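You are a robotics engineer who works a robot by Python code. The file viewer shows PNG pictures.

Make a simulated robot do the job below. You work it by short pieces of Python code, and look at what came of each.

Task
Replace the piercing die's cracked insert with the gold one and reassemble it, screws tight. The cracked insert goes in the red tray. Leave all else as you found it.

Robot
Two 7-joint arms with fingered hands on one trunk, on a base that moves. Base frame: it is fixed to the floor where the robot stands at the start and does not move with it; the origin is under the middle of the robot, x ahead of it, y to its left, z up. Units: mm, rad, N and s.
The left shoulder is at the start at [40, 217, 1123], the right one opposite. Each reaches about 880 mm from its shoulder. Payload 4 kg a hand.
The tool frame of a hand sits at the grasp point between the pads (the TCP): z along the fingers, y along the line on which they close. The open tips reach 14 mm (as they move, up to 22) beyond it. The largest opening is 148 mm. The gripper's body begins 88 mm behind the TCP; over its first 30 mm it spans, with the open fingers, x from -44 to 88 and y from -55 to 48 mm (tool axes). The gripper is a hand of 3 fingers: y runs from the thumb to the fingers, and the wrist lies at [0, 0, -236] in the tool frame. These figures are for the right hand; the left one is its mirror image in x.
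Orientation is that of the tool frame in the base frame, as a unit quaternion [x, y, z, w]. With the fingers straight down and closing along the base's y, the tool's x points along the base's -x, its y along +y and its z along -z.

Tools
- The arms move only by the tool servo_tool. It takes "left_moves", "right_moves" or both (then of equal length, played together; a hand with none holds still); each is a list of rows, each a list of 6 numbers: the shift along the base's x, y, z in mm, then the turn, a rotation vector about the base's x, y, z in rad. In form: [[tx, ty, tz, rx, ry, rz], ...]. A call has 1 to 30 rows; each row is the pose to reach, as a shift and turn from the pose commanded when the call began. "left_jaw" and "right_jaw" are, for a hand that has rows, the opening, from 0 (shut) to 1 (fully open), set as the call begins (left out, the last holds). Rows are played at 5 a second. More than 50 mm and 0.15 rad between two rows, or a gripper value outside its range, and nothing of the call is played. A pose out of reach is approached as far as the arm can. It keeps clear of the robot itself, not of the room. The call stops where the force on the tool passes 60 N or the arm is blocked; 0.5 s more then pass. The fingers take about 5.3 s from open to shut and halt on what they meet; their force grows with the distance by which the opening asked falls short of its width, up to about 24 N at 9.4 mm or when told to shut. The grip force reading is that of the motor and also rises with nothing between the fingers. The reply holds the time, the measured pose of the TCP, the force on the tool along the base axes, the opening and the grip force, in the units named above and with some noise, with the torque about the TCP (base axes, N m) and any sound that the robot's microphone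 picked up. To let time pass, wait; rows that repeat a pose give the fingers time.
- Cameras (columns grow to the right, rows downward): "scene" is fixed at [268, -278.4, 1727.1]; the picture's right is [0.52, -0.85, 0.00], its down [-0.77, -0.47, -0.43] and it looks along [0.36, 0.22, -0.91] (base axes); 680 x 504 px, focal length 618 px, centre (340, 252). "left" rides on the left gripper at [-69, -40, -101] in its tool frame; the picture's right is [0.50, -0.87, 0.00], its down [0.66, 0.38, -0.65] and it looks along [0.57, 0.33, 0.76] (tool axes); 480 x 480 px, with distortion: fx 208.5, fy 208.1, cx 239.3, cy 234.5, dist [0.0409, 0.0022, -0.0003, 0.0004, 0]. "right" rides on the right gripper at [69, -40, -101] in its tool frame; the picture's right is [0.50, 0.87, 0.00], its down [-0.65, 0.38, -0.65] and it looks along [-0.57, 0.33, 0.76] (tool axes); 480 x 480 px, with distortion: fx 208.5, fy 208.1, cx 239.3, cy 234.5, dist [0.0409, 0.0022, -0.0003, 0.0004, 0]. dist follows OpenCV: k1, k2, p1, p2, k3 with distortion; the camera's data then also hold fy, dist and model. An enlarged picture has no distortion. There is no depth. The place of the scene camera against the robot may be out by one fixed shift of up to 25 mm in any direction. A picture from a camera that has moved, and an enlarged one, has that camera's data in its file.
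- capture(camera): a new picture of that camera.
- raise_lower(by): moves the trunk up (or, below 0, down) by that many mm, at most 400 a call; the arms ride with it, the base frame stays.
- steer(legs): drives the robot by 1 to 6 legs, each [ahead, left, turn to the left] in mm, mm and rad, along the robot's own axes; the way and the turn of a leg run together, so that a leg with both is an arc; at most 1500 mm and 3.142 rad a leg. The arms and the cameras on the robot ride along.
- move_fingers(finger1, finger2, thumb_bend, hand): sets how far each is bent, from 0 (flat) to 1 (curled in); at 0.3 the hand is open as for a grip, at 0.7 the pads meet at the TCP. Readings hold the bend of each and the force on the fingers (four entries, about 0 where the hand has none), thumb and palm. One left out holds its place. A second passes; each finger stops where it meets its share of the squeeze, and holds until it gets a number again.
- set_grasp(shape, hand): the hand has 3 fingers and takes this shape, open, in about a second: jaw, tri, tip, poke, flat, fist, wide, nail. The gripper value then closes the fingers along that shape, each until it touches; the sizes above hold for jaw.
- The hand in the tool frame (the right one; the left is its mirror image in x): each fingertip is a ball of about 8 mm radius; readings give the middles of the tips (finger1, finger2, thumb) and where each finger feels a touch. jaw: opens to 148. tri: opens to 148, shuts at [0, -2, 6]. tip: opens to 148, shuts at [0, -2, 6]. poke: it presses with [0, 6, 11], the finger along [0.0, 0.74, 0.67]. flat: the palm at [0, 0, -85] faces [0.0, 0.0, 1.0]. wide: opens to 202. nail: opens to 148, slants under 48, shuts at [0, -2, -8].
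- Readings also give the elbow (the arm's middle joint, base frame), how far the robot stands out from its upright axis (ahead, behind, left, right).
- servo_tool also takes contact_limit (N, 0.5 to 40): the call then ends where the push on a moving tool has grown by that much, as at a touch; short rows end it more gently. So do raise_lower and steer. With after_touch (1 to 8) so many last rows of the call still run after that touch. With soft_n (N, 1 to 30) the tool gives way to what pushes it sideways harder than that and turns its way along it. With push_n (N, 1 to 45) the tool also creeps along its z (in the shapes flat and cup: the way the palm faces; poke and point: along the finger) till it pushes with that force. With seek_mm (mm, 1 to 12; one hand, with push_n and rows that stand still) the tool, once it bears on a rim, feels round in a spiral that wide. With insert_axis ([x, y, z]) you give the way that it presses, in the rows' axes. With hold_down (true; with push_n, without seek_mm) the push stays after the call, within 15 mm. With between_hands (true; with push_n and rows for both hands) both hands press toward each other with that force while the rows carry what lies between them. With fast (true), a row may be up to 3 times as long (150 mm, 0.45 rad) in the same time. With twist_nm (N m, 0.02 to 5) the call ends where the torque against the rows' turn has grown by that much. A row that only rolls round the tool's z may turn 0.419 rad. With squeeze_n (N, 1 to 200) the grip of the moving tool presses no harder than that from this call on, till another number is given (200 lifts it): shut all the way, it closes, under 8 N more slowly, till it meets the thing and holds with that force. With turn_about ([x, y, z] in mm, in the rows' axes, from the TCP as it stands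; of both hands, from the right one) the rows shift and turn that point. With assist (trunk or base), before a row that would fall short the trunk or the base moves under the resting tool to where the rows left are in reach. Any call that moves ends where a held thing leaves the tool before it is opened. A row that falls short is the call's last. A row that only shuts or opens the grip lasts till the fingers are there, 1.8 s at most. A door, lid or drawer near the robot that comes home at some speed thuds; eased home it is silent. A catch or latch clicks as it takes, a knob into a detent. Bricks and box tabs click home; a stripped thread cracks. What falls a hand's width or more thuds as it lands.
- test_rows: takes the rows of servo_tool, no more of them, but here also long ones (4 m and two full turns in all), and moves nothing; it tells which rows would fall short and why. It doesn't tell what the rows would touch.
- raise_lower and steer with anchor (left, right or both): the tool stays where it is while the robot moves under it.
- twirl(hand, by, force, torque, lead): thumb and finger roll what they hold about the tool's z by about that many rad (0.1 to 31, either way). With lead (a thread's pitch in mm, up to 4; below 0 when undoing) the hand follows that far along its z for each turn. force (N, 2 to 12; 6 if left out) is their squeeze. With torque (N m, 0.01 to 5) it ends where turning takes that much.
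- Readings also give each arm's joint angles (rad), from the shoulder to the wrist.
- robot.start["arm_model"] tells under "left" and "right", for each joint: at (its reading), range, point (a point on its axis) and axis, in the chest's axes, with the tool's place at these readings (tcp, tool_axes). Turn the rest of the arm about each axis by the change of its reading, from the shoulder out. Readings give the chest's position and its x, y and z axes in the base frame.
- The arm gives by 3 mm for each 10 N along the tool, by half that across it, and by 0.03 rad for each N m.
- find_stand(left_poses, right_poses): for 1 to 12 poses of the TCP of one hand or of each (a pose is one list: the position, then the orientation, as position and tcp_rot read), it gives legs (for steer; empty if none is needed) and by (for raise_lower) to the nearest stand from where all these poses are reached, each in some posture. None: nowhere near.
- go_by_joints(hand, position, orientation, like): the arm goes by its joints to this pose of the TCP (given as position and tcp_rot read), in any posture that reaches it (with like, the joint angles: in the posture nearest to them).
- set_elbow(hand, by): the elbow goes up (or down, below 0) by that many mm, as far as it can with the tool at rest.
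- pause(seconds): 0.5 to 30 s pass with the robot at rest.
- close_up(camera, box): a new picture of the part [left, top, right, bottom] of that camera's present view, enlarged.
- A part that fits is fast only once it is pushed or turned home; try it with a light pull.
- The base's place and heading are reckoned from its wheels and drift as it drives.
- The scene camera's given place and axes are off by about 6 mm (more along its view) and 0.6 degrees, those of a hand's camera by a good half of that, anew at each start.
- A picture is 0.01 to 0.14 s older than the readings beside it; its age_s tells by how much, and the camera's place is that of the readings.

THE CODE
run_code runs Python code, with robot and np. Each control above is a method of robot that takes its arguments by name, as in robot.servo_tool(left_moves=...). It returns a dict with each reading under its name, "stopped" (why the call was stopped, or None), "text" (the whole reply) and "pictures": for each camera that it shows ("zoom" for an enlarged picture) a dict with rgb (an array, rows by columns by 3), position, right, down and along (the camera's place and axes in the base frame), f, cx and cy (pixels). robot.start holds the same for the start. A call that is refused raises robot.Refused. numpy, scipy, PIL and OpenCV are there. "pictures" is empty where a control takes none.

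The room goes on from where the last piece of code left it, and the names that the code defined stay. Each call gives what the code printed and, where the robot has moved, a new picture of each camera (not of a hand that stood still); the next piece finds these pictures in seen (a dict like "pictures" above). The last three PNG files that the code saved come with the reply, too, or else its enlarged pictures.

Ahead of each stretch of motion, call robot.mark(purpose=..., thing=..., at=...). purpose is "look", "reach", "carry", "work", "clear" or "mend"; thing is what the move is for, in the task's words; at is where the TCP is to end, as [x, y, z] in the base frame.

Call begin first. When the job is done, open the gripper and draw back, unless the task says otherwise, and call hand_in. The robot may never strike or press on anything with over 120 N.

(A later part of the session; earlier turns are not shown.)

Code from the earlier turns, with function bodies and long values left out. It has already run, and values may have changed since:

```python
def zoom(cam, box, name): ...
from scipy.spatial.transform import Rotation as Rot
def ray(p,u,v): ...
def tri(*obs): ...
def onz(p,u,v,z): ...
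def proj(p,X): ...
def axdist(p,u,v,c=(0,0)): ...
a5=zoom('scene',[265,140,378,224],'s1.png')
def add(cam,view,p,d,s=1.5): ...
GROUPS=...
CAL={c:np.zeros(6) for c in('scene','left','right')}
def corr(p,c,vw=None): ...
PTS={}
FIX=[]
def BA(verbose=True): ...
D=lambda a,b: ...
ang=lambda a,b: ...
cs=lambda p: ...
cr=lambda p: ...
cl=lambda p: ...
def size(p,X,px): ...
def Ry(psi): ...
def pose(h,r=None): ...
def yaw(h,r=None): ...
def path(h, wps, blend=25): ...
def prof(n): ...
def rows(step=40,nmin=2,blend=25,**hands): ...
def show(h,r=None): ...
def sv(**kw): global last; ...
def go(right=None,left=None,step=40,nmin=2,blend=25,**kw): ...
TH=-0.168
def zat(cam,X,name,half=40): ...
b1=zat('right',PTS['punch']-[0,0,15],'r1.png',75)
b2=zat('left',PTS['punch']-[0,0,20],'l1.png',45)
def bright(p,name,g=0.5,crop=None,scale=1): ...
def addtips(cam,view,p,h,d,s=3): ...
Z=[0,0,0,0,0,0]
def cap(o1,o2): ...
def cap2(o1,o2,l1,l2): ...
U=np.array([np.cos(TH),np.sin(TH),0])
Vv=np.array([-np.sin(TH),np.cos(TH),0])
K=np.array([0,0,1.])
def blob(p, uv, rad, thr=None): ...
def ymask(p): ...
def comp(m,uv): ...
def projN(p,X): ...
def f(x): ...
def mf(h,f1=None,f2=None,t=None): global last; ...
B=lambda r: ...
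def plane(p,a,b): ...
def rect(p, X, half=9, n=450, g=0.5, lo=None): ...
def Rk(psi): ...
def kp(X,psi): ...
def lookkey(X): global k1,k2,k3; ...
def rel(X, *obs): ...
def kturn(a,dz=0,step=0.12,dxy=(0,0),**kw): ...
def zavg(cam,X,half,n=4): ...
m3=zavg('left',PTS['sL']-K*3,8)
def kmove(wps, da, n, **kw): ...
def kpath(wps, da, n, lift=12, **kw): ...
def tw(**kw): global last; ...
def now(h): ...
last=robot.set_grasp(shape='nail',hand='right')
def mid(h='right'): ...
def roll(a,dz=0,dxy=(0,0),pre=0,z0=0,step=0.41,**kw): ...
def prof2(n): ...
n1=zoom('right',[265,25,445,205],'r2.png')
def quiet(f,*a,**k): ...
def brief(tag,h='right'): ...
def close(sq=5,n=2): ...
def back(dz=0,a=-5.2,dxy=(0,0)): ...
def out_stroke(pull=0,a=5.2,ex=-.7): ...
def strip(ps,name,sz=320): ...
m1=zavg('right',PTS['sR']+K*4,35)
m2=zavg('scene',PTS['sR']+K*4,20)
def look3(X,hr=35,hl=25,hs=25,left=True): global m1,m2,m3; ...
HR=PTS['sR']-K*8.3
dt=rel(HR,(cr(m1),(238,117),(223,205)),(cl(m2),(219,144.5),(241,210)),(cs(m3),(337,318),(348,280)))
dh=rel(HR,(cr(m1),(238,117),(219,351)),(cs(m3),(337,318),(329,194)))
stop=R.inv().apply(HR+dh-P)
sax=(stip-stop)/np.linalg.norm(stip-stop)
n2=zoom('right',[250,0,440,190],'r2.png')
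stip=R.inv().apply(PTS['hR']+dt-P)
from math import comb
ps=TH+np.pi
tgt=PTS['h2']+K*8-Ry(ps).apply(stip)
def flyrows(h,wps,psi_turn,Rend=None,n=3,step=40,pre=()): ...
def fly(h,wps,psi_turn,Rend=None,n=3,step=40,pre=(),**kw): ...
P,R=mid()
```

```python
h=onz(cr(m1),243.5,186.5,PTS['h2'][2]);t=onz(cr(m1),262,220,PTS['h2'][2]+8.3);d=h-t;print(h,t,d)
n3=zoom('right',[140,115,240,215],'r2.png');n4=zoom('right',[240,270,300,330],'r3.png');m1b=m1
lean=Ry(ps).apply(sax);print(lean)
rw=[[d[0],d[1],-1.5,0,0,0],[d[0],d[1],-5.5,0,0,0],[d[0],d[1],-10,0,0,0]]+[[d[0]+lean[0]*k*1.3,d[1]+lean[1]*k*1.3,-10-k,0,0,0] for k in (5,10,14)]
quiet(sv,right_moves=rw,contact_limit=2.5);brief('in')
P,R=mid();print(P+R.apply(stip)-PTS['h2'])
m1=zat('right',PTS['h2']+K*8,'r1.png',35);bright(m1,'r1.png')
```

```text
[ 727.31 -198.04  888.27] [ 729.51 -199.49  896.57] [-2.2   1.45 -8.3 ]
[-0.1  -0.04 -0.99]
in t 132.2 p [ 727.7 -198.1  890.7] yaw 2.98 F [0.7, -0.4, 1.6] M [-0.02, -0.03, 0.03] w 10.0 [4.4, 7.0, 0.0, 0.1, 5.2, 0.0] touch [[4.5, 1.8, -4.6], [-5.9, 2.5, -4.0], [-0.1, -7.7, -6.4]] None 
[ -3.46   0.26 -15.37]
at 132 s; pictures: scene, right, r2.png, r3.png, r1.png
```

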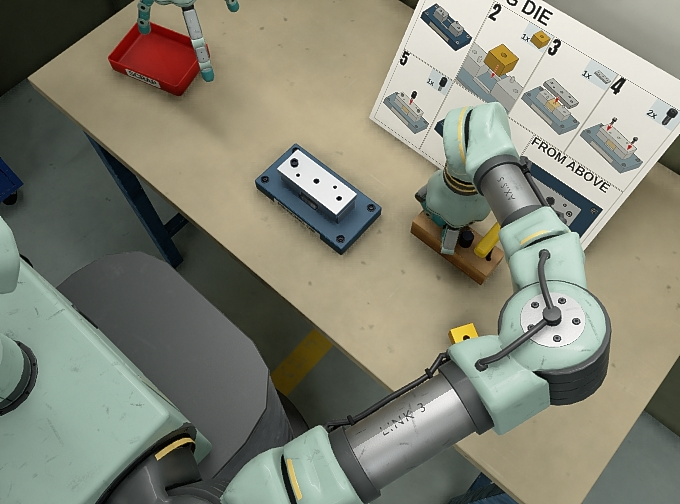

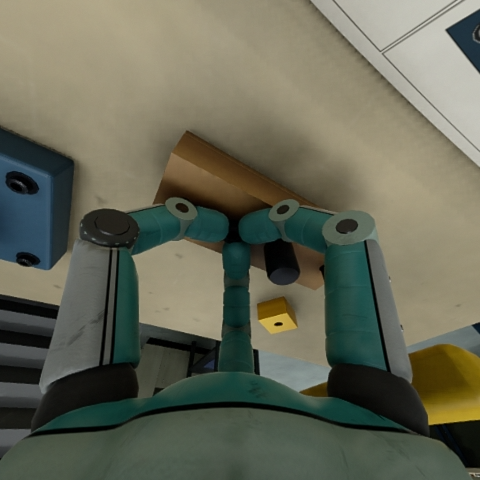

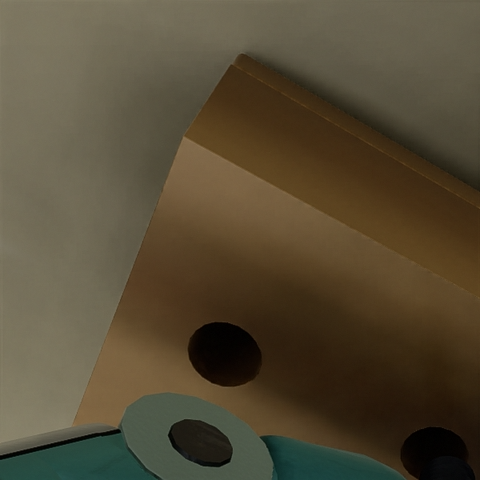

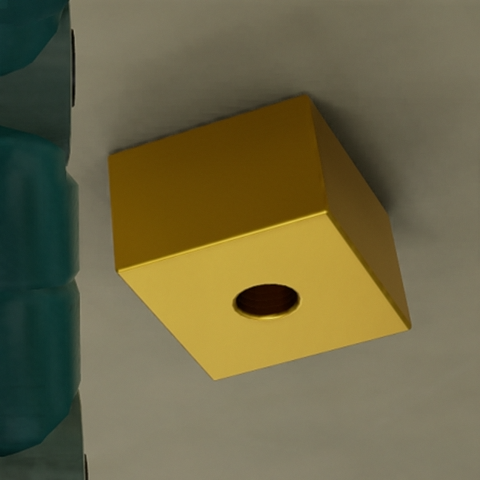

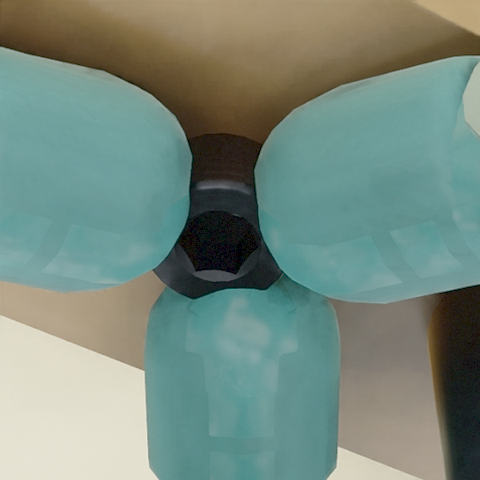

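```python
add('right','R9',n3,{'h1':blob(n3,(225,354),50)[0],'bfl':(184,136)},2)
add('right','R9',m1b,{'h2':(243.5,186.5)},2)
add('right','R9',n4,{'gh':(266,301),'g1':(117,272),'g2':(327,212),'g3':(411,329),'g4':(215,380),'g1b':(108,155)},2)
st_h2=last
robot.mark(purpose="clear", thing="right screw", at=[728,-198,925])
quiet(sv,right_moves=[Z,Z,[0,0,5,0,0,0],[0,0,18,0,0,0],[0,2,35,0,0,-.1]],right_jaw=0.15);brief('up')
m1=zat('right',PTS['h2']+K*8,'r2.png',35);bright(m1,'r2.png');n5=m1
V=quiet(BA,False)
for n in ('ph','hR','sL','h1','h2','h3','h4','gh','g1b'):print(n,PTS[n])
print(CAL)
robot.mark(purpose="reach", thing="left screw", at=[691,58,913])
tgt=np.r_[PTS['sL'][:2],927]
fly('right',[mid()[0]+[-5,30,40],tgt+[0,-15,45],tgt],-0.5-yaw('right'),Ry(-0.5))
m1=zat('right',PTS['sL'],'r1.png',35);bright(m1,'r1.png');m2=zat('left',PTS['sL']+K*5,'l1.png',25);bright(m2,'l1.png',.6)
print(proj(cr(m1),PTS['sL']+K*.4),proj(cl(m2),PTS['sL']+K*.4))
```

```text
up t 134.6 p [ 728.3 -196.8  925.5] yaw 2.88 F [0.0, -0.1, 0.1] M [0.02, -0.02, 0.01] w 21.4 [0.1, 0.1, 0.0, 0.1, 0.0, 0.0] touch None None 
ph [682.8   11.72 911.77]
hR [674.66 -34.72 911.79]
sL [690.85  58.23 919.82]
h1 [ 733.55 -165.04  888.37]
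h2 [ 727.74 -197.73  888.41]
h3 [ 721.52 -233.25  888.38]
h4 [ 714.29 -275.08  888.39]
gh [ 591.51 -302.77  870.38]
g1b [ 591.27 -276.32  848.2 ]
{'scene': array([  6.72,  -2.07, -12.26,  -0.  ,  -0.  ,   0.  ]), 'left': array([ 1.3 ,  0.86, -5.06, -0.  ,  0.  , -0.  ]), 'right': array([ 1.4 , -2.13, -2.44, -0.  ,  0.  ,  0.  ])}
fly t 140.2 p [689.8  58.1 926.3] yaw -0.50 F [-0.2, -0.4, 0.3] M [0.01, 0.01, 0.03] w 21.4 [0.1, 0.0, 0.0, 0.0, 0.0, 0.0] touch None None 
[238.14 243.06] [237.9 218.6]
at 140 s; pictures: scene, right, r2.png, r1.png, l1.png
```

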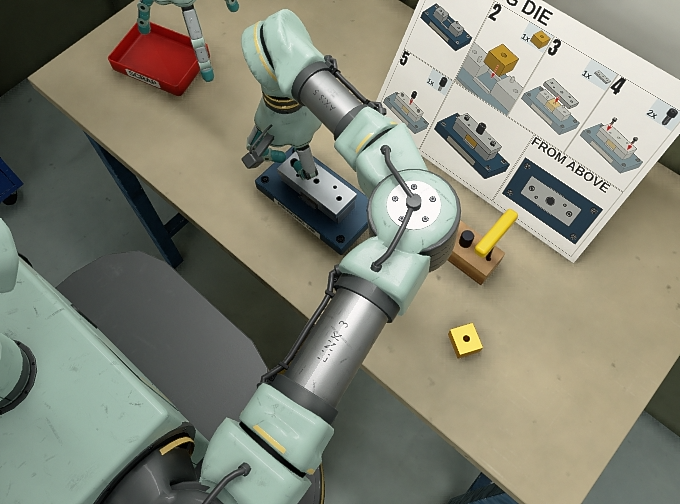

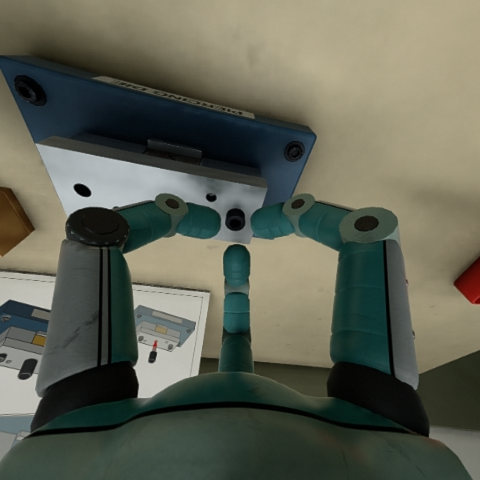

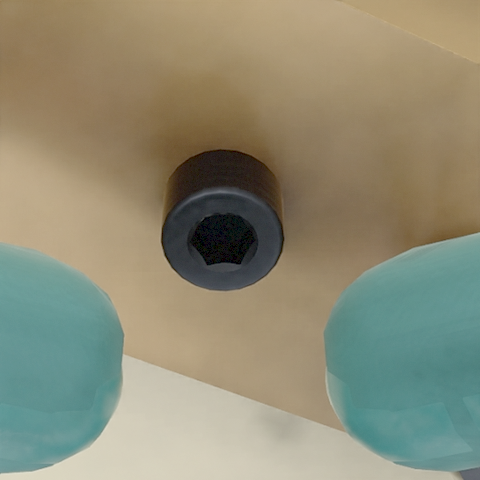

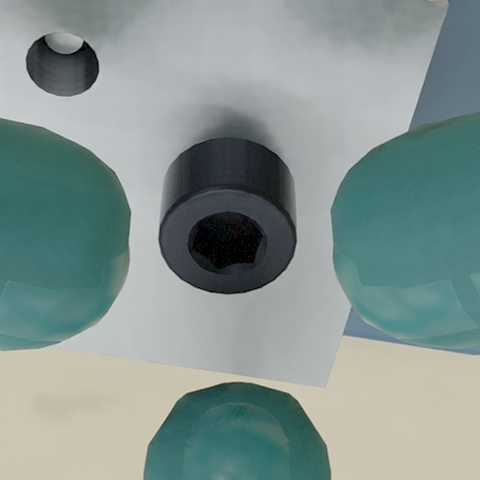

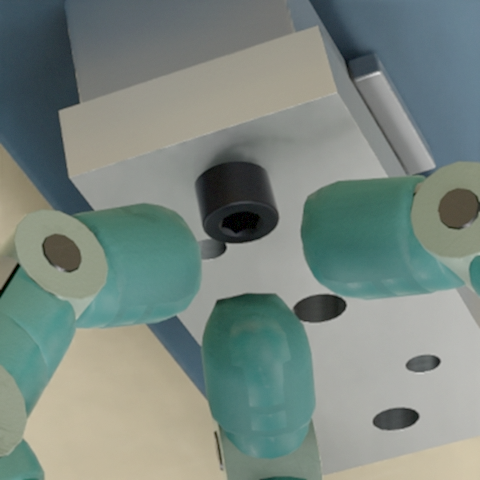

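```python
X=onz(cr(m1),228,240,PTS['sL'][2]+.4);d=X-now('right')[0];d2=PTS['sL']-mid()[0];print(d,d2);d=(d*2+d2)/3
z=mid()[0][2]
quiet(sv,right_moves=[[d[0],d[1],k-z,0,0,0] for k in (922,917.5,914.5,913,911.8)],contact_limit=2);brief('down')
robot.mark(purpose="work", thing="unscrew the left screw", at=[691,58,919])
close(5)
assert last['right_gripper_width']>8
quiet(roll,5.2,dz=0.7,z0=0.4,dxy=(-.5,0),twist_nm=0.25);brief('turn')
back(0,dxy=(.5,0))
m2=zat('left',PTS['sL']+K*5,'l1.png',25);bright(m2,'l1.png',.6)
print([proj(cl(m2),PTS['sL']+K*z) for z in(0,5)])
```

```text
[ 0.4  -0.98 -5.93] [ 1.09  0.16 -6.46]
down t 142.1 p [690.2  59.  913.3] yaw -0.50 F [-0.9, 0.1, 2.1] M [0.0, -0.06, -0.01] w 22.1 [0.9, 1.1, 0.0, 0.1, 0.1, 0.0] touch [[14.7, 10.5, -1.6], [-15.8, 9.2, -1.4], None] stopped in row 5 (right hand): the force on the tool changed by as much as was asked; the commanded pose now lies on the row's line, as far along as the tool got ["stopped in row 5 (right hand): the force on the tool changed by as much as was asked; the commanded pose now lies on the row's line, as far along as the tool got"]
close t 143.3 p [689.9  58.8 913.1] yaw -0.50 F [0.06, -0.02, 1.48] M [-0.02, 0.0, 0.03] w 10.1 [3.3, 3.8, 0.1, 0.0, 3.4, 0.1] touch [[5.2, 4.5, -8.1], [-6.4, 2.8, -5.7], [0.8, -6.6, -8.2]] None 
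turn t 146.6 p [690.9  57.9 913.8] yaw -1.58 F [0.6, -0.1, 2.8] M [0.02, 0.03, -0.05] w 9.6 [4.9, 3.6, 0.0, 0.0, 3.1, 0.0] touch [[5.2, 2.6, -5.3], [-4.8, 2.6, -5.3], [0.0, -6.5, -7.0]] None 
back t 150.7 p [689.1  58.5 914.3] yaw -0.50 F [0.5, 0.6, -0.3] M [0.01, -0.01, 0.05] w 19.9 [0.1, 0.0, 0.0, 0.1, 0.0, 0.0] touch None None 
[array([238.32, 217.07]), array([244.03, 242.59])]
at 151 s; pictures: scene, right, l1.png
```

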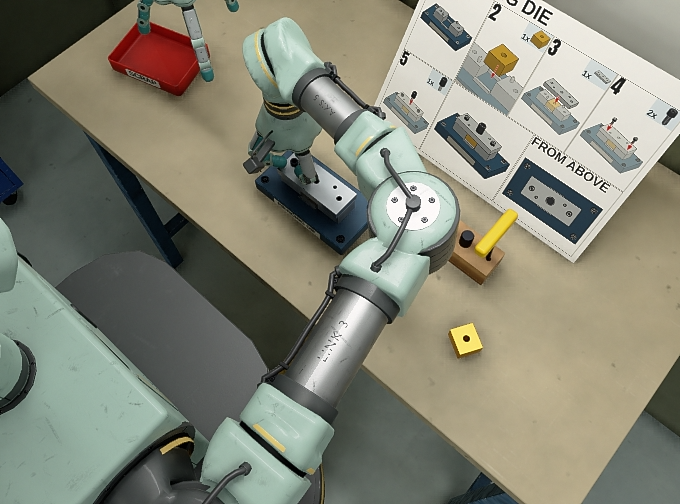

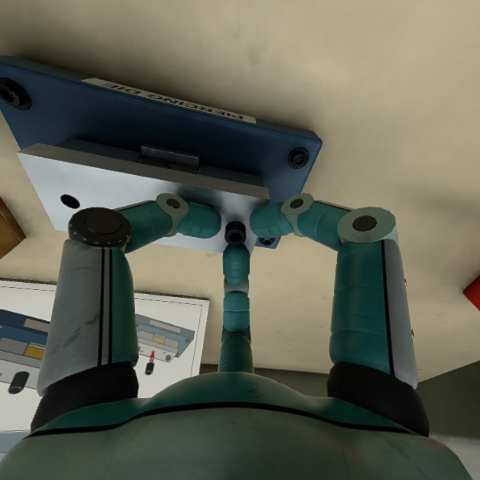

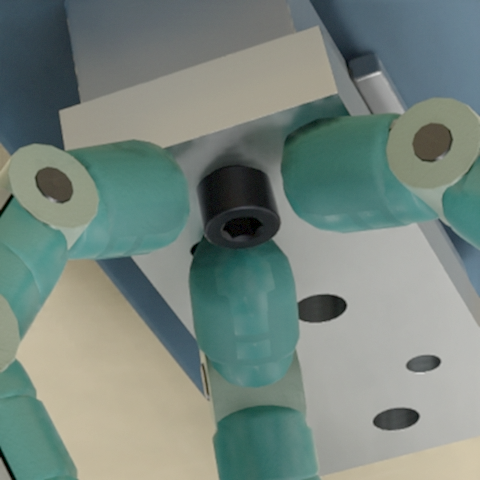

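```python
pp=[]
for i in range(3):
    close(6);assert last['right_gripper_width']>8
    out_stroke(ex=-.3);assert not last['stopped']
    back(-1.0,dxy=(.4,0));pp.append(zat('left',PTS['sL']+K*5,'l1.png',25))
strip(pp,'l1.png',480)
```

```text
close t 152.0 p [690.2  57.9 914.4] yaw -0.50 F [0.28, 0.2, 0.64] M [-0.04, -0.01, 0.0] w 9.2 [3.6, 4.0, 0.0, 0.0, 2.6, 0.0] touch [[4.2, 2.8, -3.9], [-7.2, 3.2, -4.0], [0.2, -6.3, -6.6]] None 
turn t 155.4 p [691.3  58.2 914.8] yaw -1.58 F [0.8, 1.1, 1.5] M [-0.02, -0.04, -0.03] w 9.3 [6.0, 5.2, 0.0, 0.0, 4.2, 0.0] touch [[5.3, 2.1, -3.6], [-4.9, 3.0, -5.9], [0.0, -7.1, -7.1]] None 
back t 159.8 p [691.   57.7 913.3] yaw -0.50 F [0.0, 0.7, 0.8] M [0.02, 0.01, 0.01] w 20.6 [0.1, 0.0, 0.0, 0.0, 0.1, 0.0] touch None None 
close t 161.1 p [690.5  57.3 913.2] yaw -0.50 F [-0.35, 0.08, 0.33] M [0.0, 0.0, 0.01] w 8.7 [5.0, 5.1, 0.1, 0.0, 4.9, 0.1] touch [[5.4, 4.6, -5.1], [-6.0, 2.6, -5.0], [0.4, -6.4, -6.2]] None 
turn t 164.6 p [690.2  57.6 915. ] yaw -1.58 F [-2.0, -1.2, 1.4] M [0.01, 0.0, -0.04] w 9.4 [3.8, 4.7, 0.1, 0.0, 5.8, 0.1] touch [[5.5, 3.0, -6.7], [-5.2, 3.8, -6.8], [0.1, -6.2, -5.6]] None 
back t 168.7 p [690.   57.4 913.4] yaw -0.50 F [-0.3, -0.5, 0.6] M [-0.01, -0.01, 0.04] w 19.9 [0.0, 0.1, 0.0, 0.0, 0.0, 0.1] touch None None 
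close t 169.9 p [690.4  57.3 913.2] yaw -0.50 F [-0.23, -0.17, 0.63] M [0.01, -0.01, 0.0] w 10.0 [4.0, 4.1, 0.1, 0.0, 3.9, 0.0] touch [[6.0, 1.9, -8.3], [-5.9, 3.5, -7.7], [-1.6, -7.2, -8.3]] None 
turn t 173.3 p [689.8  57.3 914.1] yaw -1.59 F [-0.6, -1.0, 0.7] M [0.0, 0.03, -0.04] w 10.0 [3.6, 3.9, 0.1, 0.1, 4.7, 0.0] touch [[6.3, 1.6, -8.1], [-5.1, 3.2, -7.9], [-1.0, -7.2, -7.6]] None 
back t 177.4 p [690.   57.4 913.8] yaw -0.50 F [-0.9, -0.3, -0.5] M [0.0, -0.01, 0.03] w 20.1 [0.0, 0.0, 0.0, 0.0, 0.0, 0.0] touch None None
at 177 s; pictures: scene, l1.png
```

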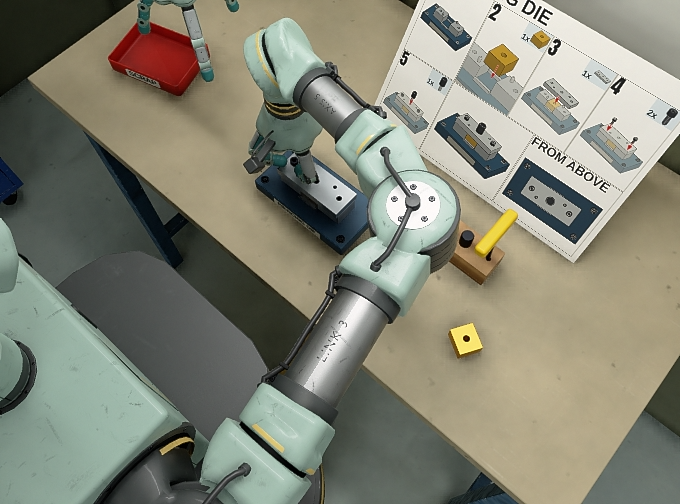

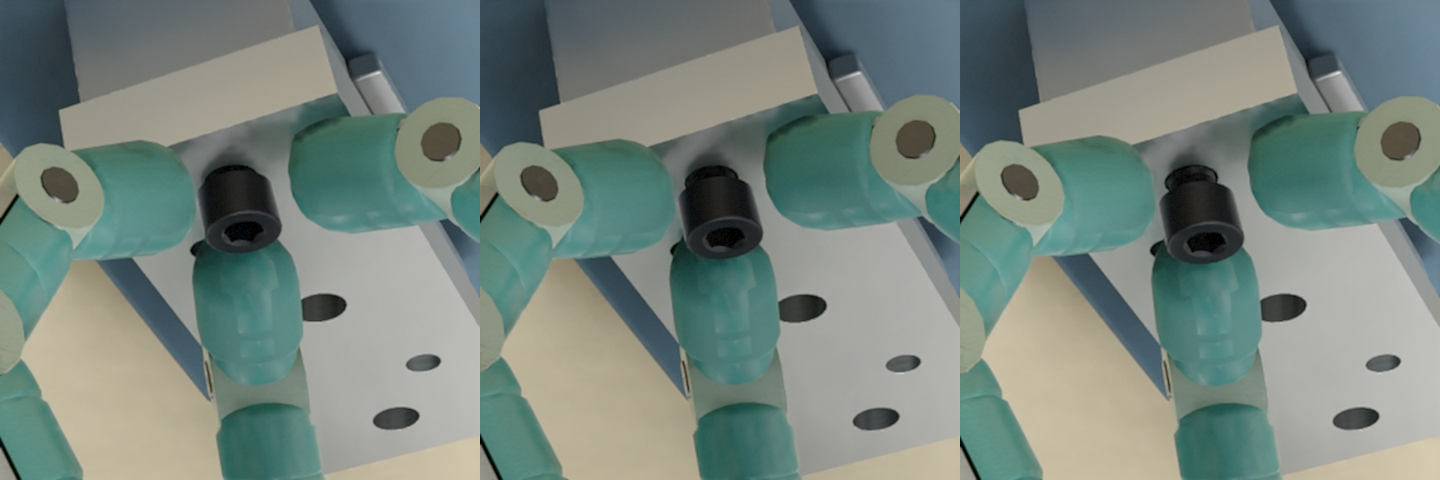

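```python
quiet(sv,right_moves=[[.3,.3,0,0,0,0]]*2,right_jaw=0,squeeze_n=7);brief('close')
out_stroke(a=4.6,ex=0)
robot.mark(purpose="carry", thing="left screw", at=[733.5,-165,890])
quiet(sv,right_moves=[[0,0,z,0,0,0] for z in (1.5,3.5,6,10,15,20,24)],contact_limit=2.5);brief('lift')
look3(PTS['sL']+K*10)
```

```text
close t 178.7 p [690.2  57.9 913.8] yaw -0.50 F [-1.0, -1.0, -0.3] M [-0.02, 0.01, -0.06] w 9.3 [4.2, 3.8, 0.0, 0.1, 4.7, 0.0] touch [[5.0, 3.3, -7.1], [-4.7, 3.0, -7.5], [-0.5, -6.3, -7.8]] None 
turn t 182.1 p [691.4  58.2 914.7] yaw -2.18 F [-0.5, -0.9, 0.4] M [0.01, 0.02, 0.0] w 8.4 [6.0, 6.6, 0.1, 0.1, 5.4, 0.0] touch [[5.2, 2.9, -7.2], [-5.0, 2.9, -7.9], [-0.1, -6.5, -7.2]] None 
lift t 184.0 p [691.2  58.4 938.7] yaw -2.18 F [0.5, 0.4, 0.0] M [0.04, 0.02, 0.01] w 8.3 [4.3, 4.5, 0.2, 0.1, 3.9, 0.1] touch [[5.1, 2.5, -6.5], [-4.6, 3.1, -7.3], [0.3, -7.7, -7.3]] None
at 184 s; pictures: scene, right, r1.png, l1.png, s1.png
```

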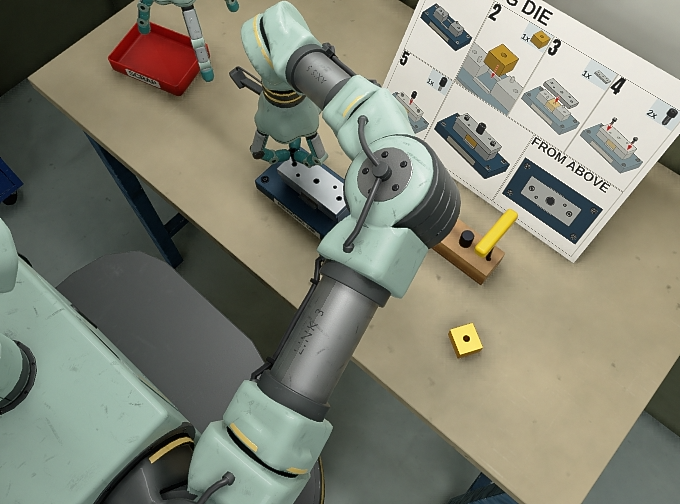

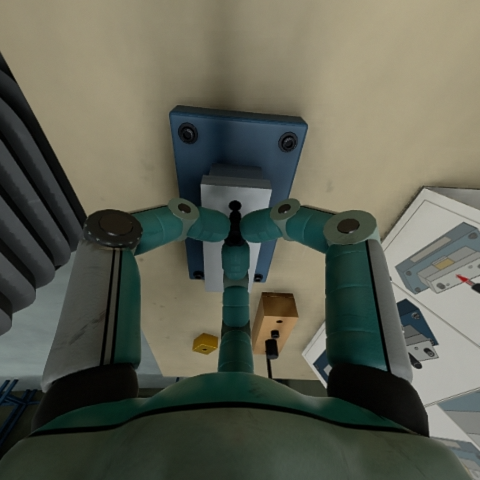

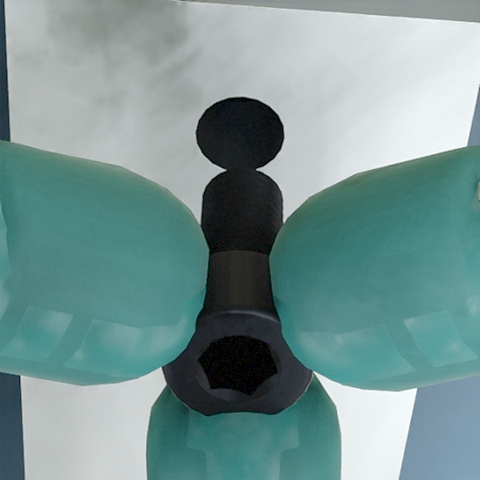

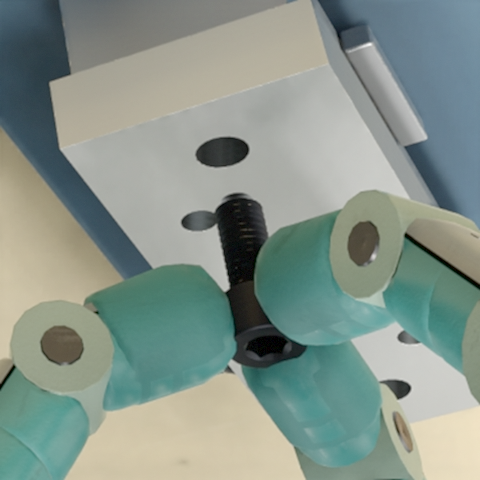

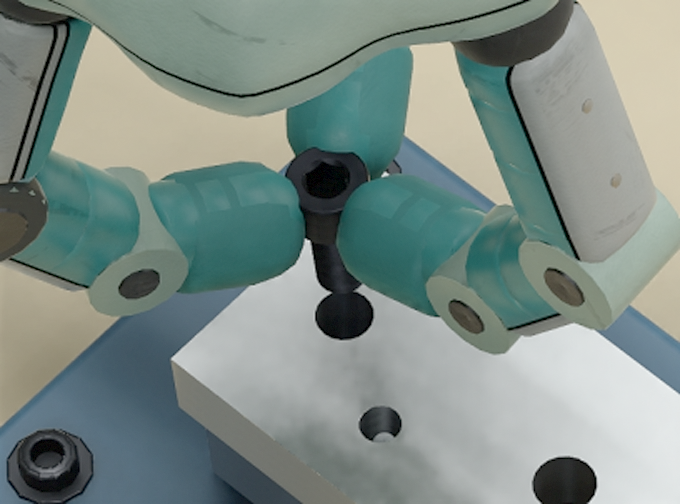

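```python
add('right','R10',m1,{'hL':(240,134)},3);add('left','L10',m2,{'hL':(222.5,152),'pnl':(60,150),'pfl':(329,64)},2);add('scene','S',m3,{'hL':(344,315.5)},3)
GROUPS[3].append('hL');V=quiet(BA,False);print(PTS['hL'])
dt=rel(PTS['hL'],(cr(m1),(240,134),(242,204)),(cl(m2),(222.5,152),(238.5,210)),(cs(m3),(344,315.5),(340,273)))
dh=rel(PTS['hL'],(cr(m1),(240,134),(237,364)),(cl(m2),(222.5,152),(270,346)),(cs(m3),(344,315.5),(327,180)))
P,R=mid();stip=R.inv().apply(PTS['hL']+dt-P);sax=R.inv().apply(dt-dh);sax/=np.linalg.norm(sax);print(stip,sax)
ps=TH+np.pi+0.25
tgt=PTS['h1']+K*8-Ry(ps).apply(stip)
fly('right',[P+[10,-40,30],tgt+[0,25,50],tgt+[0,1.5,0]],ps-(yaw('right')+2*np.pi),Ry(ps))
look3(PTS['h1']+K*10,left=False)
P,R=mid();print(P+R.apply(stip)-PTS['h1'])
```

```text
[690.74  58.51 911.76]
rel [ 0.3  -0.3  11.91] res [-0.1 -1.5 -0.2  1.9  1.5  0. ]
rel [ 0.35  0.43 36.71] res [ 1.7  1.5 -3.3 -1.1 -0.4  0.2]
[-0.24 -0.04 14.98] [-0.03  0.02  1.  ]
fly t 186.4 p [ 733.5 -163.4  912.7] yaw -3.06 F [-0.4, 0.4, -0.5] M [-0.02, 0.03, -0.01] w 8.3 [4.2, 4.6, 0.1, 0.0, 3.9, 0.1] touch [[5.3, 2.8, -7.2], [-5.7, 3.4, -7.3], [0.0, -6.8, -6.4]] None 
[-0.31  1.6   9.31]
at 186 s; pictures: scene, right, r1.png, s1.png
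```

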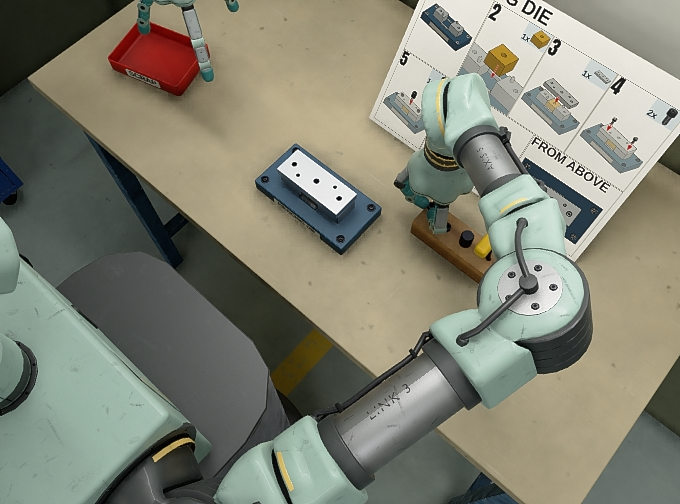

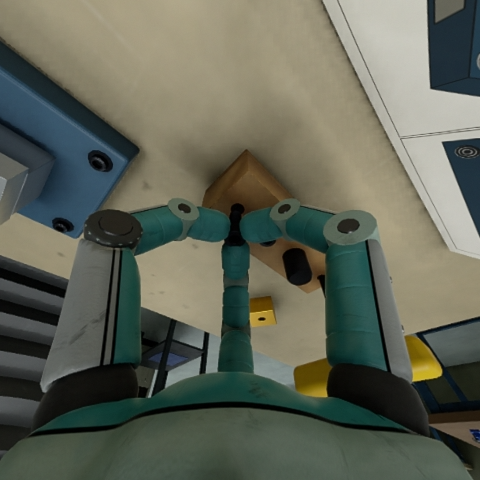

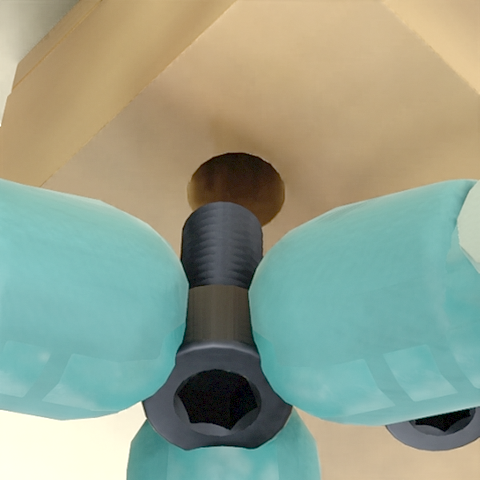

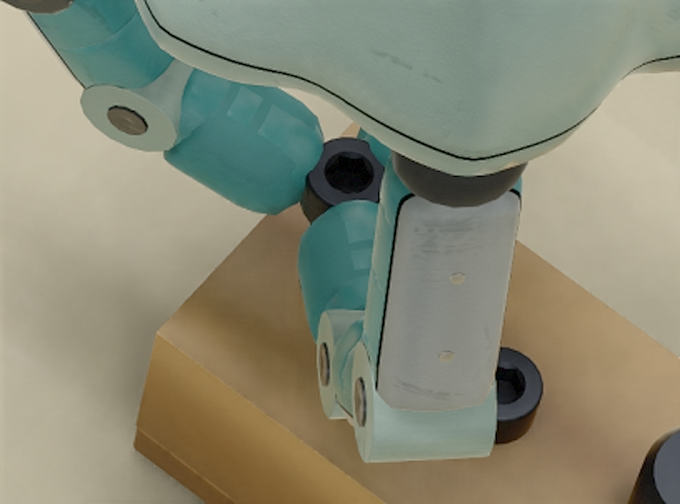

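```python
h=onz(cr(m1),236,192,PTS['h1'][2]);t=onz(cr(m1),222,236,PTS['h1'][2]+9.3);d=h-t;print(h,t,d)
rw=[[d[0],d[1],-k,0,0,0] for k in (1.5,6,10.5,15,19,22.5)]
quiet(sv,right_moves=rw,contact_limit=2.5);brief('in')
P,R=mid();print(P+R.apply(stip)-PTS['h1'])
m1=zat('right',PTS['h1']+K*8,'r1.png',35);bright(m1,'r1.png')
# die geometry from earlier pictures
C0=PTS['ph'].copy();TD=np.arctan2(*(PTS['hL']-PTS['hR'])[[1,0]])-np.pi/2;print('die yaw',TD)
def die(X): X=np.array(X)-C0;return np.array([X@U,X@Vv,X[2]+C0[2]])
for n in ('hL','hR','dL','dR','pnl','pfl','pfr','pnr','cnl','cnr','cfr'):print(n,die(PTS[n]))
print('rail',[ (die(x[0]),x[1]) for x in (tri((cs(a5),201,335),(corr(b1,CAL['right'],V['R2']),340,130),(corr(b2,CAL['left'],V['L2']),0,0)) ,)][:0])
for a,b in (((201,335),(340,130)),((302,413),(232,61))):
    x=tri((cs(a5),*a),(corr(b1,CAL['right'],V['R2']),*b));print('rail',die(x[0]),x[1])
for a,b in [('g1','g2'),('g2','g3'),('g4','g3'),('g1','g4')]: print(a,b,D(a,b),ang(a,b))
print(PTS['g1']-PTS['g1b'])
print([ (z,proj(corr(m2,CAL['left'],V['L10']),PTS['pfl']-K*z)) for z in (0,10,12,14)])
```

```text
[ 732.02 -165.22  888.38] [ 732.11 -163.48  897.68] [-0.09 -1.74 -9.3 ]
in t 187.9 p [ 733.8 -165.6  889.5] yaw -3.06 F [0.3, 0.5, 0.9] M [0.02, -0.01, 0.03] w 8.5 [5.4, 4.8, 0.1, 0.0, 5.3, 0.0] touch [[6.7, 2.7, -5.6], [-4.9, 2.7, -8.5], [-0.1, -7.9, -5.1]] None 
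[ -0.06  -0.47 -13.87]
die yaw -0.17087610843717482
hL [  0.01  47.43 911.76]
hR [ -0.27 -47.15 911.79]
dL [-10.89  29.17 911.73]
dR [ 10.9  -29.18 911.75]
pnl [-24.16  61.91 911.7 ]
pfl [ 24.15  62.14 911.74]
pfr [ 23.46 -62.33 911.74]
pnr [-24.34 -62.23 911.71]
cnl [-36.46  82.23 877.22]
cnr [-37.17 -81.79 877.2 ]
cfr [ 37.11 -82.18 877.19]
rail []
rail [-26.35  17.2  881.35] [0.1, 0.1]
rail [-26.21 -18.34 880.11] [0.4, 0.4]
g1 g2 35.23891977748576 -0.7209532472876276
g2 g3 39.30019057280759 -2.2943792373877256
g4 g3 35.29227951589617 -0.7268877720736359
g1 g4 39.09093211531192 -2.295742596723299
[ 0.12 -0.14 22.21]
[(0, array([328.69,  64.26])), (10, array([315.08,  16.01])), (12, array([312.43,   6.61])), (14, array([309.8,  -2.7]))]
at 188 s; pictures: scene, right, r1.png
```

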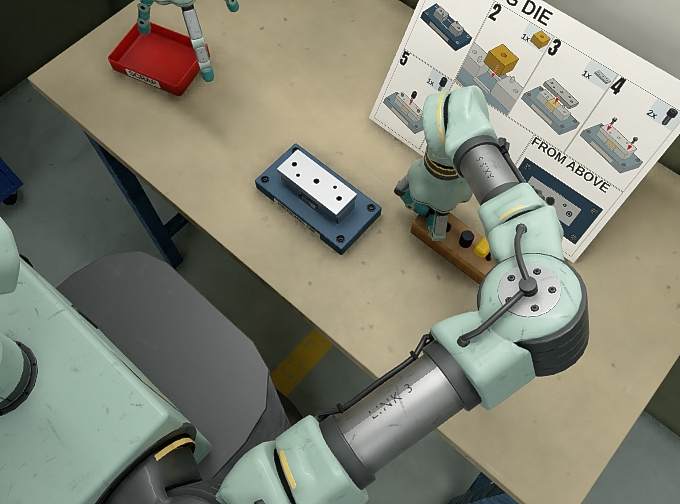

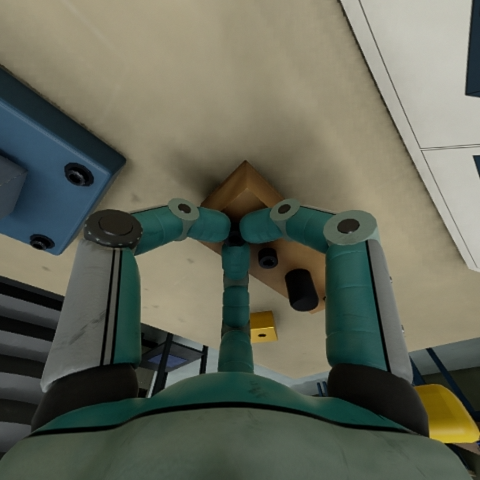

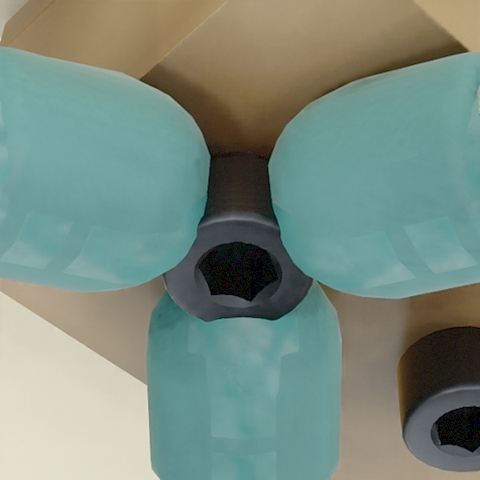

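```python
st_h1=last
TD=-0.171;U=np.array([np.cos(TD),np.sin(TD),0]);Vv=np.array([-np.sin(TD),np.cos(TD),0])
robot.mark(purpose="clear", thing="left screw", at=[733,-163,925])
quiet(sv,right_moves=[Z,Z,[0,0,5,0,0,0],[0,0,18,0,0,0],[-2,2,35,0,0,0]],right_jaw=0.15);brief('up')
n6=zat('right',PTS['h1']+K*8,'r2.png',35);bright(n6,'r2.png')
def handpts(h,r=20):
    s=1 if h=='right' else -1;pts=[([69*s,-40,-110],24),([0,0,-120],58)]
    for a in (30,150,270):
        e=np.array([np.cos(np.radians(a)),np.sin(np.radians(a)),0])
        for rr,z in ((r,6),(r+10,-2),(r+22,-8),(r*.5+42,-22),(r*.5+48,-38),(r*.3+44,-58),(42,-80)):pts.append((e*rr+K*z,12))
    return pts
OBST=[(np.array([714.8,-275.4,965])+U*t,12) for t in range(-36,37,12)]+[(np.array([714.8,-275.4,z]),4) for z in range(890,960,10)]+[(np.array([721.5,-233.3,903]),14)]
def clear(h,rw,r=20):
    P,R=mid(h);out=[]
    for w in rw:
        Rr=Rot.from_rotvec(w[3:])*R;out.append(min(np.linalg.norm(P+w[:3]+Rr.apply(p)-o)-a-b for p,a in handpts(h,r) for o,b in OBST))
    return np.round(out)
PG=-0.724+np.pi;PP=TD+np.pi/2
G=np.mean([PTS[n] for n in('g1','g2','g3','g4')],0);print(G)
tg=np.r_[G[:2],900]+Ry(PG).apply([0,27,0]);tl=np.r_[C0[:2],937]-12.5*U
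rr=flyrows('right',[[700,-130,985],[570,-170,1000],[560,-290,970],tg],PG-(yaw('right')+2*np.pi),Ry(PG),n=14)
rl=flyrows('left',[[730,200,1011],tl+[0,10,70],tl],0,Ry(PP),n=len(rr))
print(len(rr),len(rl),clear('right',rr));assert clear('right',rr).min()>15
robot.mark(purpose="reach", thing="die plate (left hand) and gold insert (right hand)", at=[671,14,913])
sv(right_moves=rr,left_moves=rl,left_jaw=0.6,squeeze_n=8)
p1=zoom('left',[130,90,350,310],'l1.png')
for n in ('ph','hL','hR','pnl','pfl','pfr','pnr'):print(n,proj(cl(p1),PTS[n]))
```

```text
up t 190.3 p [ 732.5 -163.2  923.5] yaw -3.06 F [-0.2, 0.1, 0.2] M [0.02, -0.01, 0.0] w 21.6 [0.1, 0.1, 0.1, 0.1, 0.0, 0.0] touch None None 
[ 591.63 -302.76  870.39]
14 14 [39. 51. 58. 63. 52. 39. 34. 38. 51. 66. 57. 49. 48. 49.]
left t 194.2 stop None | p [670.1, 14.3, 935.8] yaw 1.397 z [0.0, 0.003] F [1.2, 0.6, 0.2] M [0.02, 0.0, 0.01] w 89.9 ff 0.1 [0.1, 0.1, 0.0, 0.1, 0.0, 0.0] bend [0.46, 0.46, 0.46] tips [[-44.8, 25.3, 6.1], [44.4, 26.4, 5.8], [0.3, -53.3, 5.7]] j [1.552, 0.375, -1.375, 1.78, -2.325, 2.194, 0.635]
right t 194.2 stop None | p [573.7, -324.7, 899.9] yaw 2.418 z [0.002, -0.001] F [0.5, -0.3, -0.6] M [0.01, -0.01, 0.02] w 21.7 ff 0.1 [0.0, 0.0, 0.0, 0.0, 0.1, 0.1] bend [0.69, 0.7, 0.57] tips [[17.5, 10.3, -7.5], [-16.0, 9.6, -8.5], [0.0, -19.3, -7.8]] j [1.958, 0.972, -2.042, 2.035, -1.923, 1.604, -0.504]
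["left joints allow a turn about the tool's z of: [3.84, -2.618]", "right joints allow a turn about the tool's z of: [3.665, -2.443]"]
ph [271.45 235.34]
hL [187.73 100.19]
hR [328.6  328.89]
pnl [80.46 98.85]
pfl [238.78 -15.54]
pfr [402.14 331.04]
pnr [289.05 373.3 ]
at 194 s; pictures: scene, right, left, r2.png, l1.png
```

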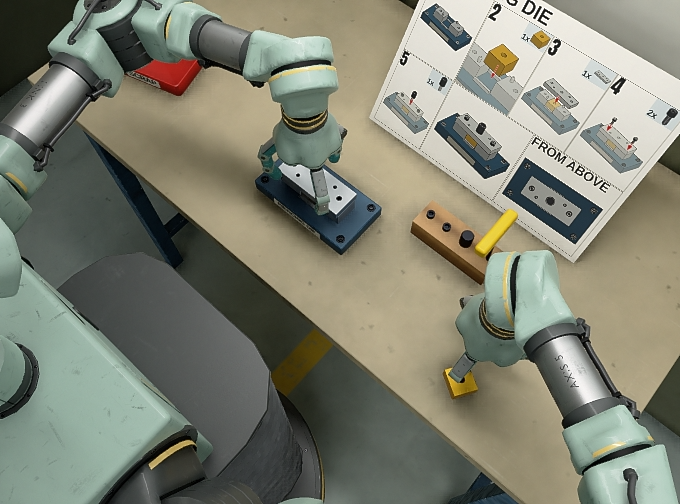

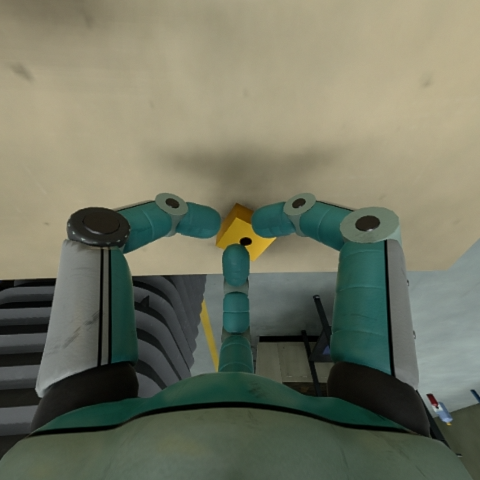

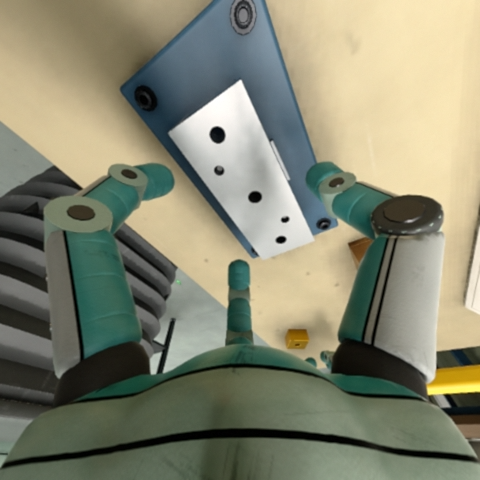

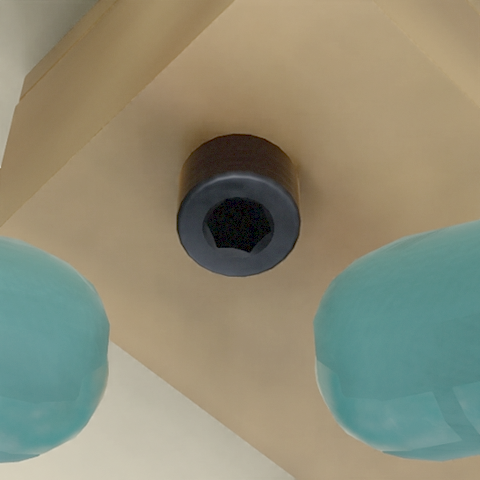

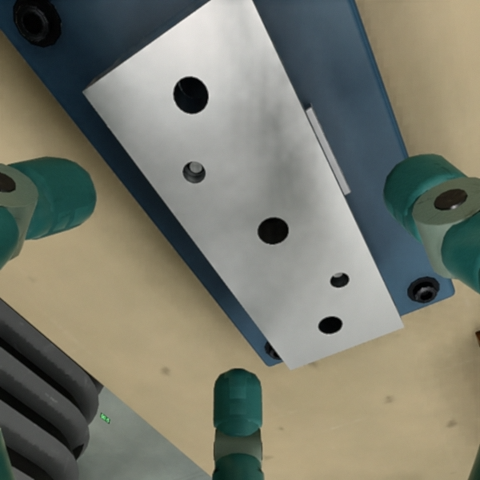

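```python
print(last['text'])
q1=zoom('right',[205,192,285,272],'r1.png')
q2=zoom('scene',[420,352,501,412],'s1.png')
q3=zoom('left',[272,314,322,364],'l1.png')
```

```text
time: 194.2
left_position: [670.1, 14.3, 935.8]
left_tcp_rot: [-0.643, 0.766, 0.001, 0.001]
left_force: [1.2, 0.6, 0.2]
left_moment: [0.02, 0.0, 0.01]
left_gripper_width: 89.9
left_finger_force: 0.1
left_shape: jaw
left_bend: [0.46, 0.46, 0.46]
left_finger forces: [0.1, 0.1, 0.0, 0.1, 0.0, 0.0]
left_fingertips: [[-44.8, 25.3, 6.1], [44.4, 26.4, 5.8], [0.3, -53.3, 5.7]]
left_joint angles: [1.552, 0.375, -1.375, 1.78, -2.325, 2.194, 0.635]
left_elbow: [636.8, 289.4, 1120.7]
right_position: [573.7, -324.7, 899.9]
right_tcp_rot: [0.935, -0.354, 0.001, 0.0]
right_force: [0.5, -0.3, -0.6]
right_moment: [0.01, -0.01, 0.02]
right_gripper_width: 21.7
right_finger_force: 0.1
right_shape: nail
right_bend: [0.69, 0.7, 0.57]
right_finger forces: [0.0, 0.0, 0.0, 0.0, 0.1, 0.1]
right_fingertips: [[17.5, 10.3, -7.5], [-16.0, 9.6, -8.5], [0.0, -19.3, -7.8]]
right_joint angles: [1.958, 0.972, -2.042, 2.035, -1.923, 1.604, -0.504]
right_elbow: [360.1, -500.8, 1196.1]
left joints allow a turn about the tool's z of: [3.84, -2.618]
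right joints allow a turn about the tool's z of: [3.665, -2.443]
trunk travel left (down, up): [-294.0, 212.0]
robot x, y, heading: [200.7, 39.0, -0.175]
stands out: [551.0, 276.0, 385.0, 580.0]
chest position: [203.0, 40.4, 1122.2]
chest axes: [[0.984, -0.1779, -0.0045], [0.1779, 0.9841, 0.0009], [0.0043, -0.0017, 1.0]]
at 194 s; pictures: r1.png, s1.png, l1.png
```

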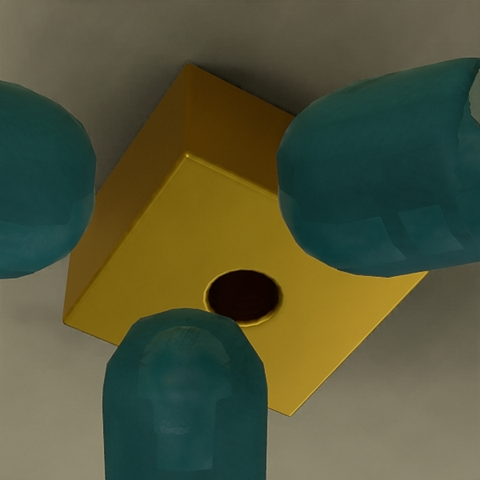

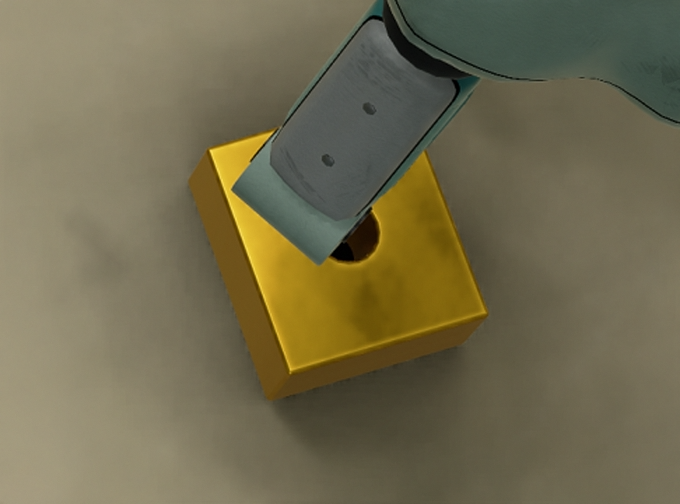

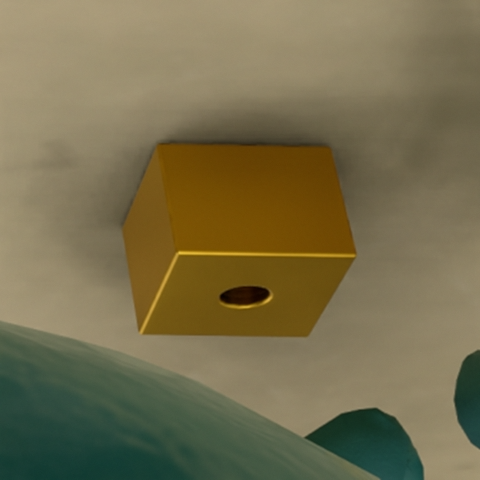

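```python
zg=870.4
gs=[onz(cs(q2),*uv,zg) for uv in((208,151),(488,315),(289,374))];gr=[onz(cr(q1),*uv,zg) for uv in((63,323),(187,154),(290,417),(244,297))]
print(gs,gr)
print(np.linalg.norm(gs[0]-gs[2]),np.arctan2(*(gs[0]-gs[2])[[1,0]]),np.linalg.norm(gs[1]-gs[2]),np.arctan2(*(gs[1]-gs[2])[[1,0]]),np.arctan2(*(gr[0]-gr[2])[[1,0]]),np.arctan2(*(gr[1]-gr[0])[[1,0]]))
add('left','L11',p1,{'ph':blob(p1,(273,230),25)[0],'hL':blob(p1,(190,95),28)[0],'hR':blob(p1,(330,325),20)[0],'pnl':(82,93),'pfr':(404,327),'pnr':(291,369)},1.2)
addtips('left','L11',p1,'left',{1:(238,392)},3)
V=quiet(BA,False);print(CAL,V['L11'],PTS['ph']);C0=PTS['ph'].copy()
P,R=mid('left');d=np.r_[C0[:2],913.2]-11.0*U-P;print(d)
quiet(sv,left_moves=[[d[0],d[1],d[2]*f,0,0,0] for f in(.2,.55,.85,1)],left_jaw=0.53);brief('down','left')
sv(left_moves=[Z]*3,left_jaw=0,squeeze_n=12)
p2=zoom('left',[130,90,350,310],'l1.png')
```

```text
[array([ 533.75, -297.22,  870.4 ]), array([ 533.43, -350.05,  870.4 ]), array([ 507.25, -326.09,  870.4 ])] [array([ 534.57, -294.71,  870.4 ]), array([ 560.68, -318.8 ,  870.4 ]), array([ 507.66, -323.92,  870.4 ]), array([ 534.29, -321.48,  870.4 ])]
39.187699189501586 0.8283280832395573 35.4814285942574 -0.7410281881263019 0.8263028106850013 -0.7451384009391971
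{'scene': array([  6.18,  -2.6 , -12.21,  -0.  ,   0.  ,   0.  ]), 'left': array([ 0.75,  1.73, -4.77,  0.  ,  0.  , -0.  ]), 'right': array([ 1.48, -2.2 , -2.36, -0.  ,  0.  ,  0.  ])} [-0.48 -0.21  0.33 -0.    0.   -0.  ] [682.79  11.83 911.72]
[  1.    -0.41 -22.82]
down t 195.4 p [672.8  12.6 913.6] yaw 1.40 F [-0.6, 0.8, 0.1] M [0.01, 0.02, 0.0] w 78.2 [0.0, 0.0, 0.0, 0.1, 0.0, 0.2] touch None None 
left t 198.0 stop None | p [672.1, 12.2, 913.8] yaw 1.397 z [0.0, 0.003] F [-1.6, 1.2, -0.2] M [-0.01, 0.01, 0.06] w 57.6 ff 11.7 [9.1, 7.4, 0.0, 0.0, 14.7, 0.1] bend [0.59, 0.58, 0.52] tips [[-24.0, 18.0, 4.3], [24.9, 17.7, 4.3], [0.9, -40.0, 5.6]] j [1.508, 0.375, -1.391, 1.782, -2.349, 2.157, 0.653]
['left_mean force: [-0.37, 0.41, 0.19]', 'left_touch: [[-23.5, 13.1, 4.6], [24.7, 12.8, 3.6], [-0.2, -35.1, 6.8]]', 'right_mean force: [-0.16, 0.22, -0.06]', "left joints allow a turn about the tool's z of: [3.84, -2.618]"]
at 198 s; pictures: scene, left, l1.png
```

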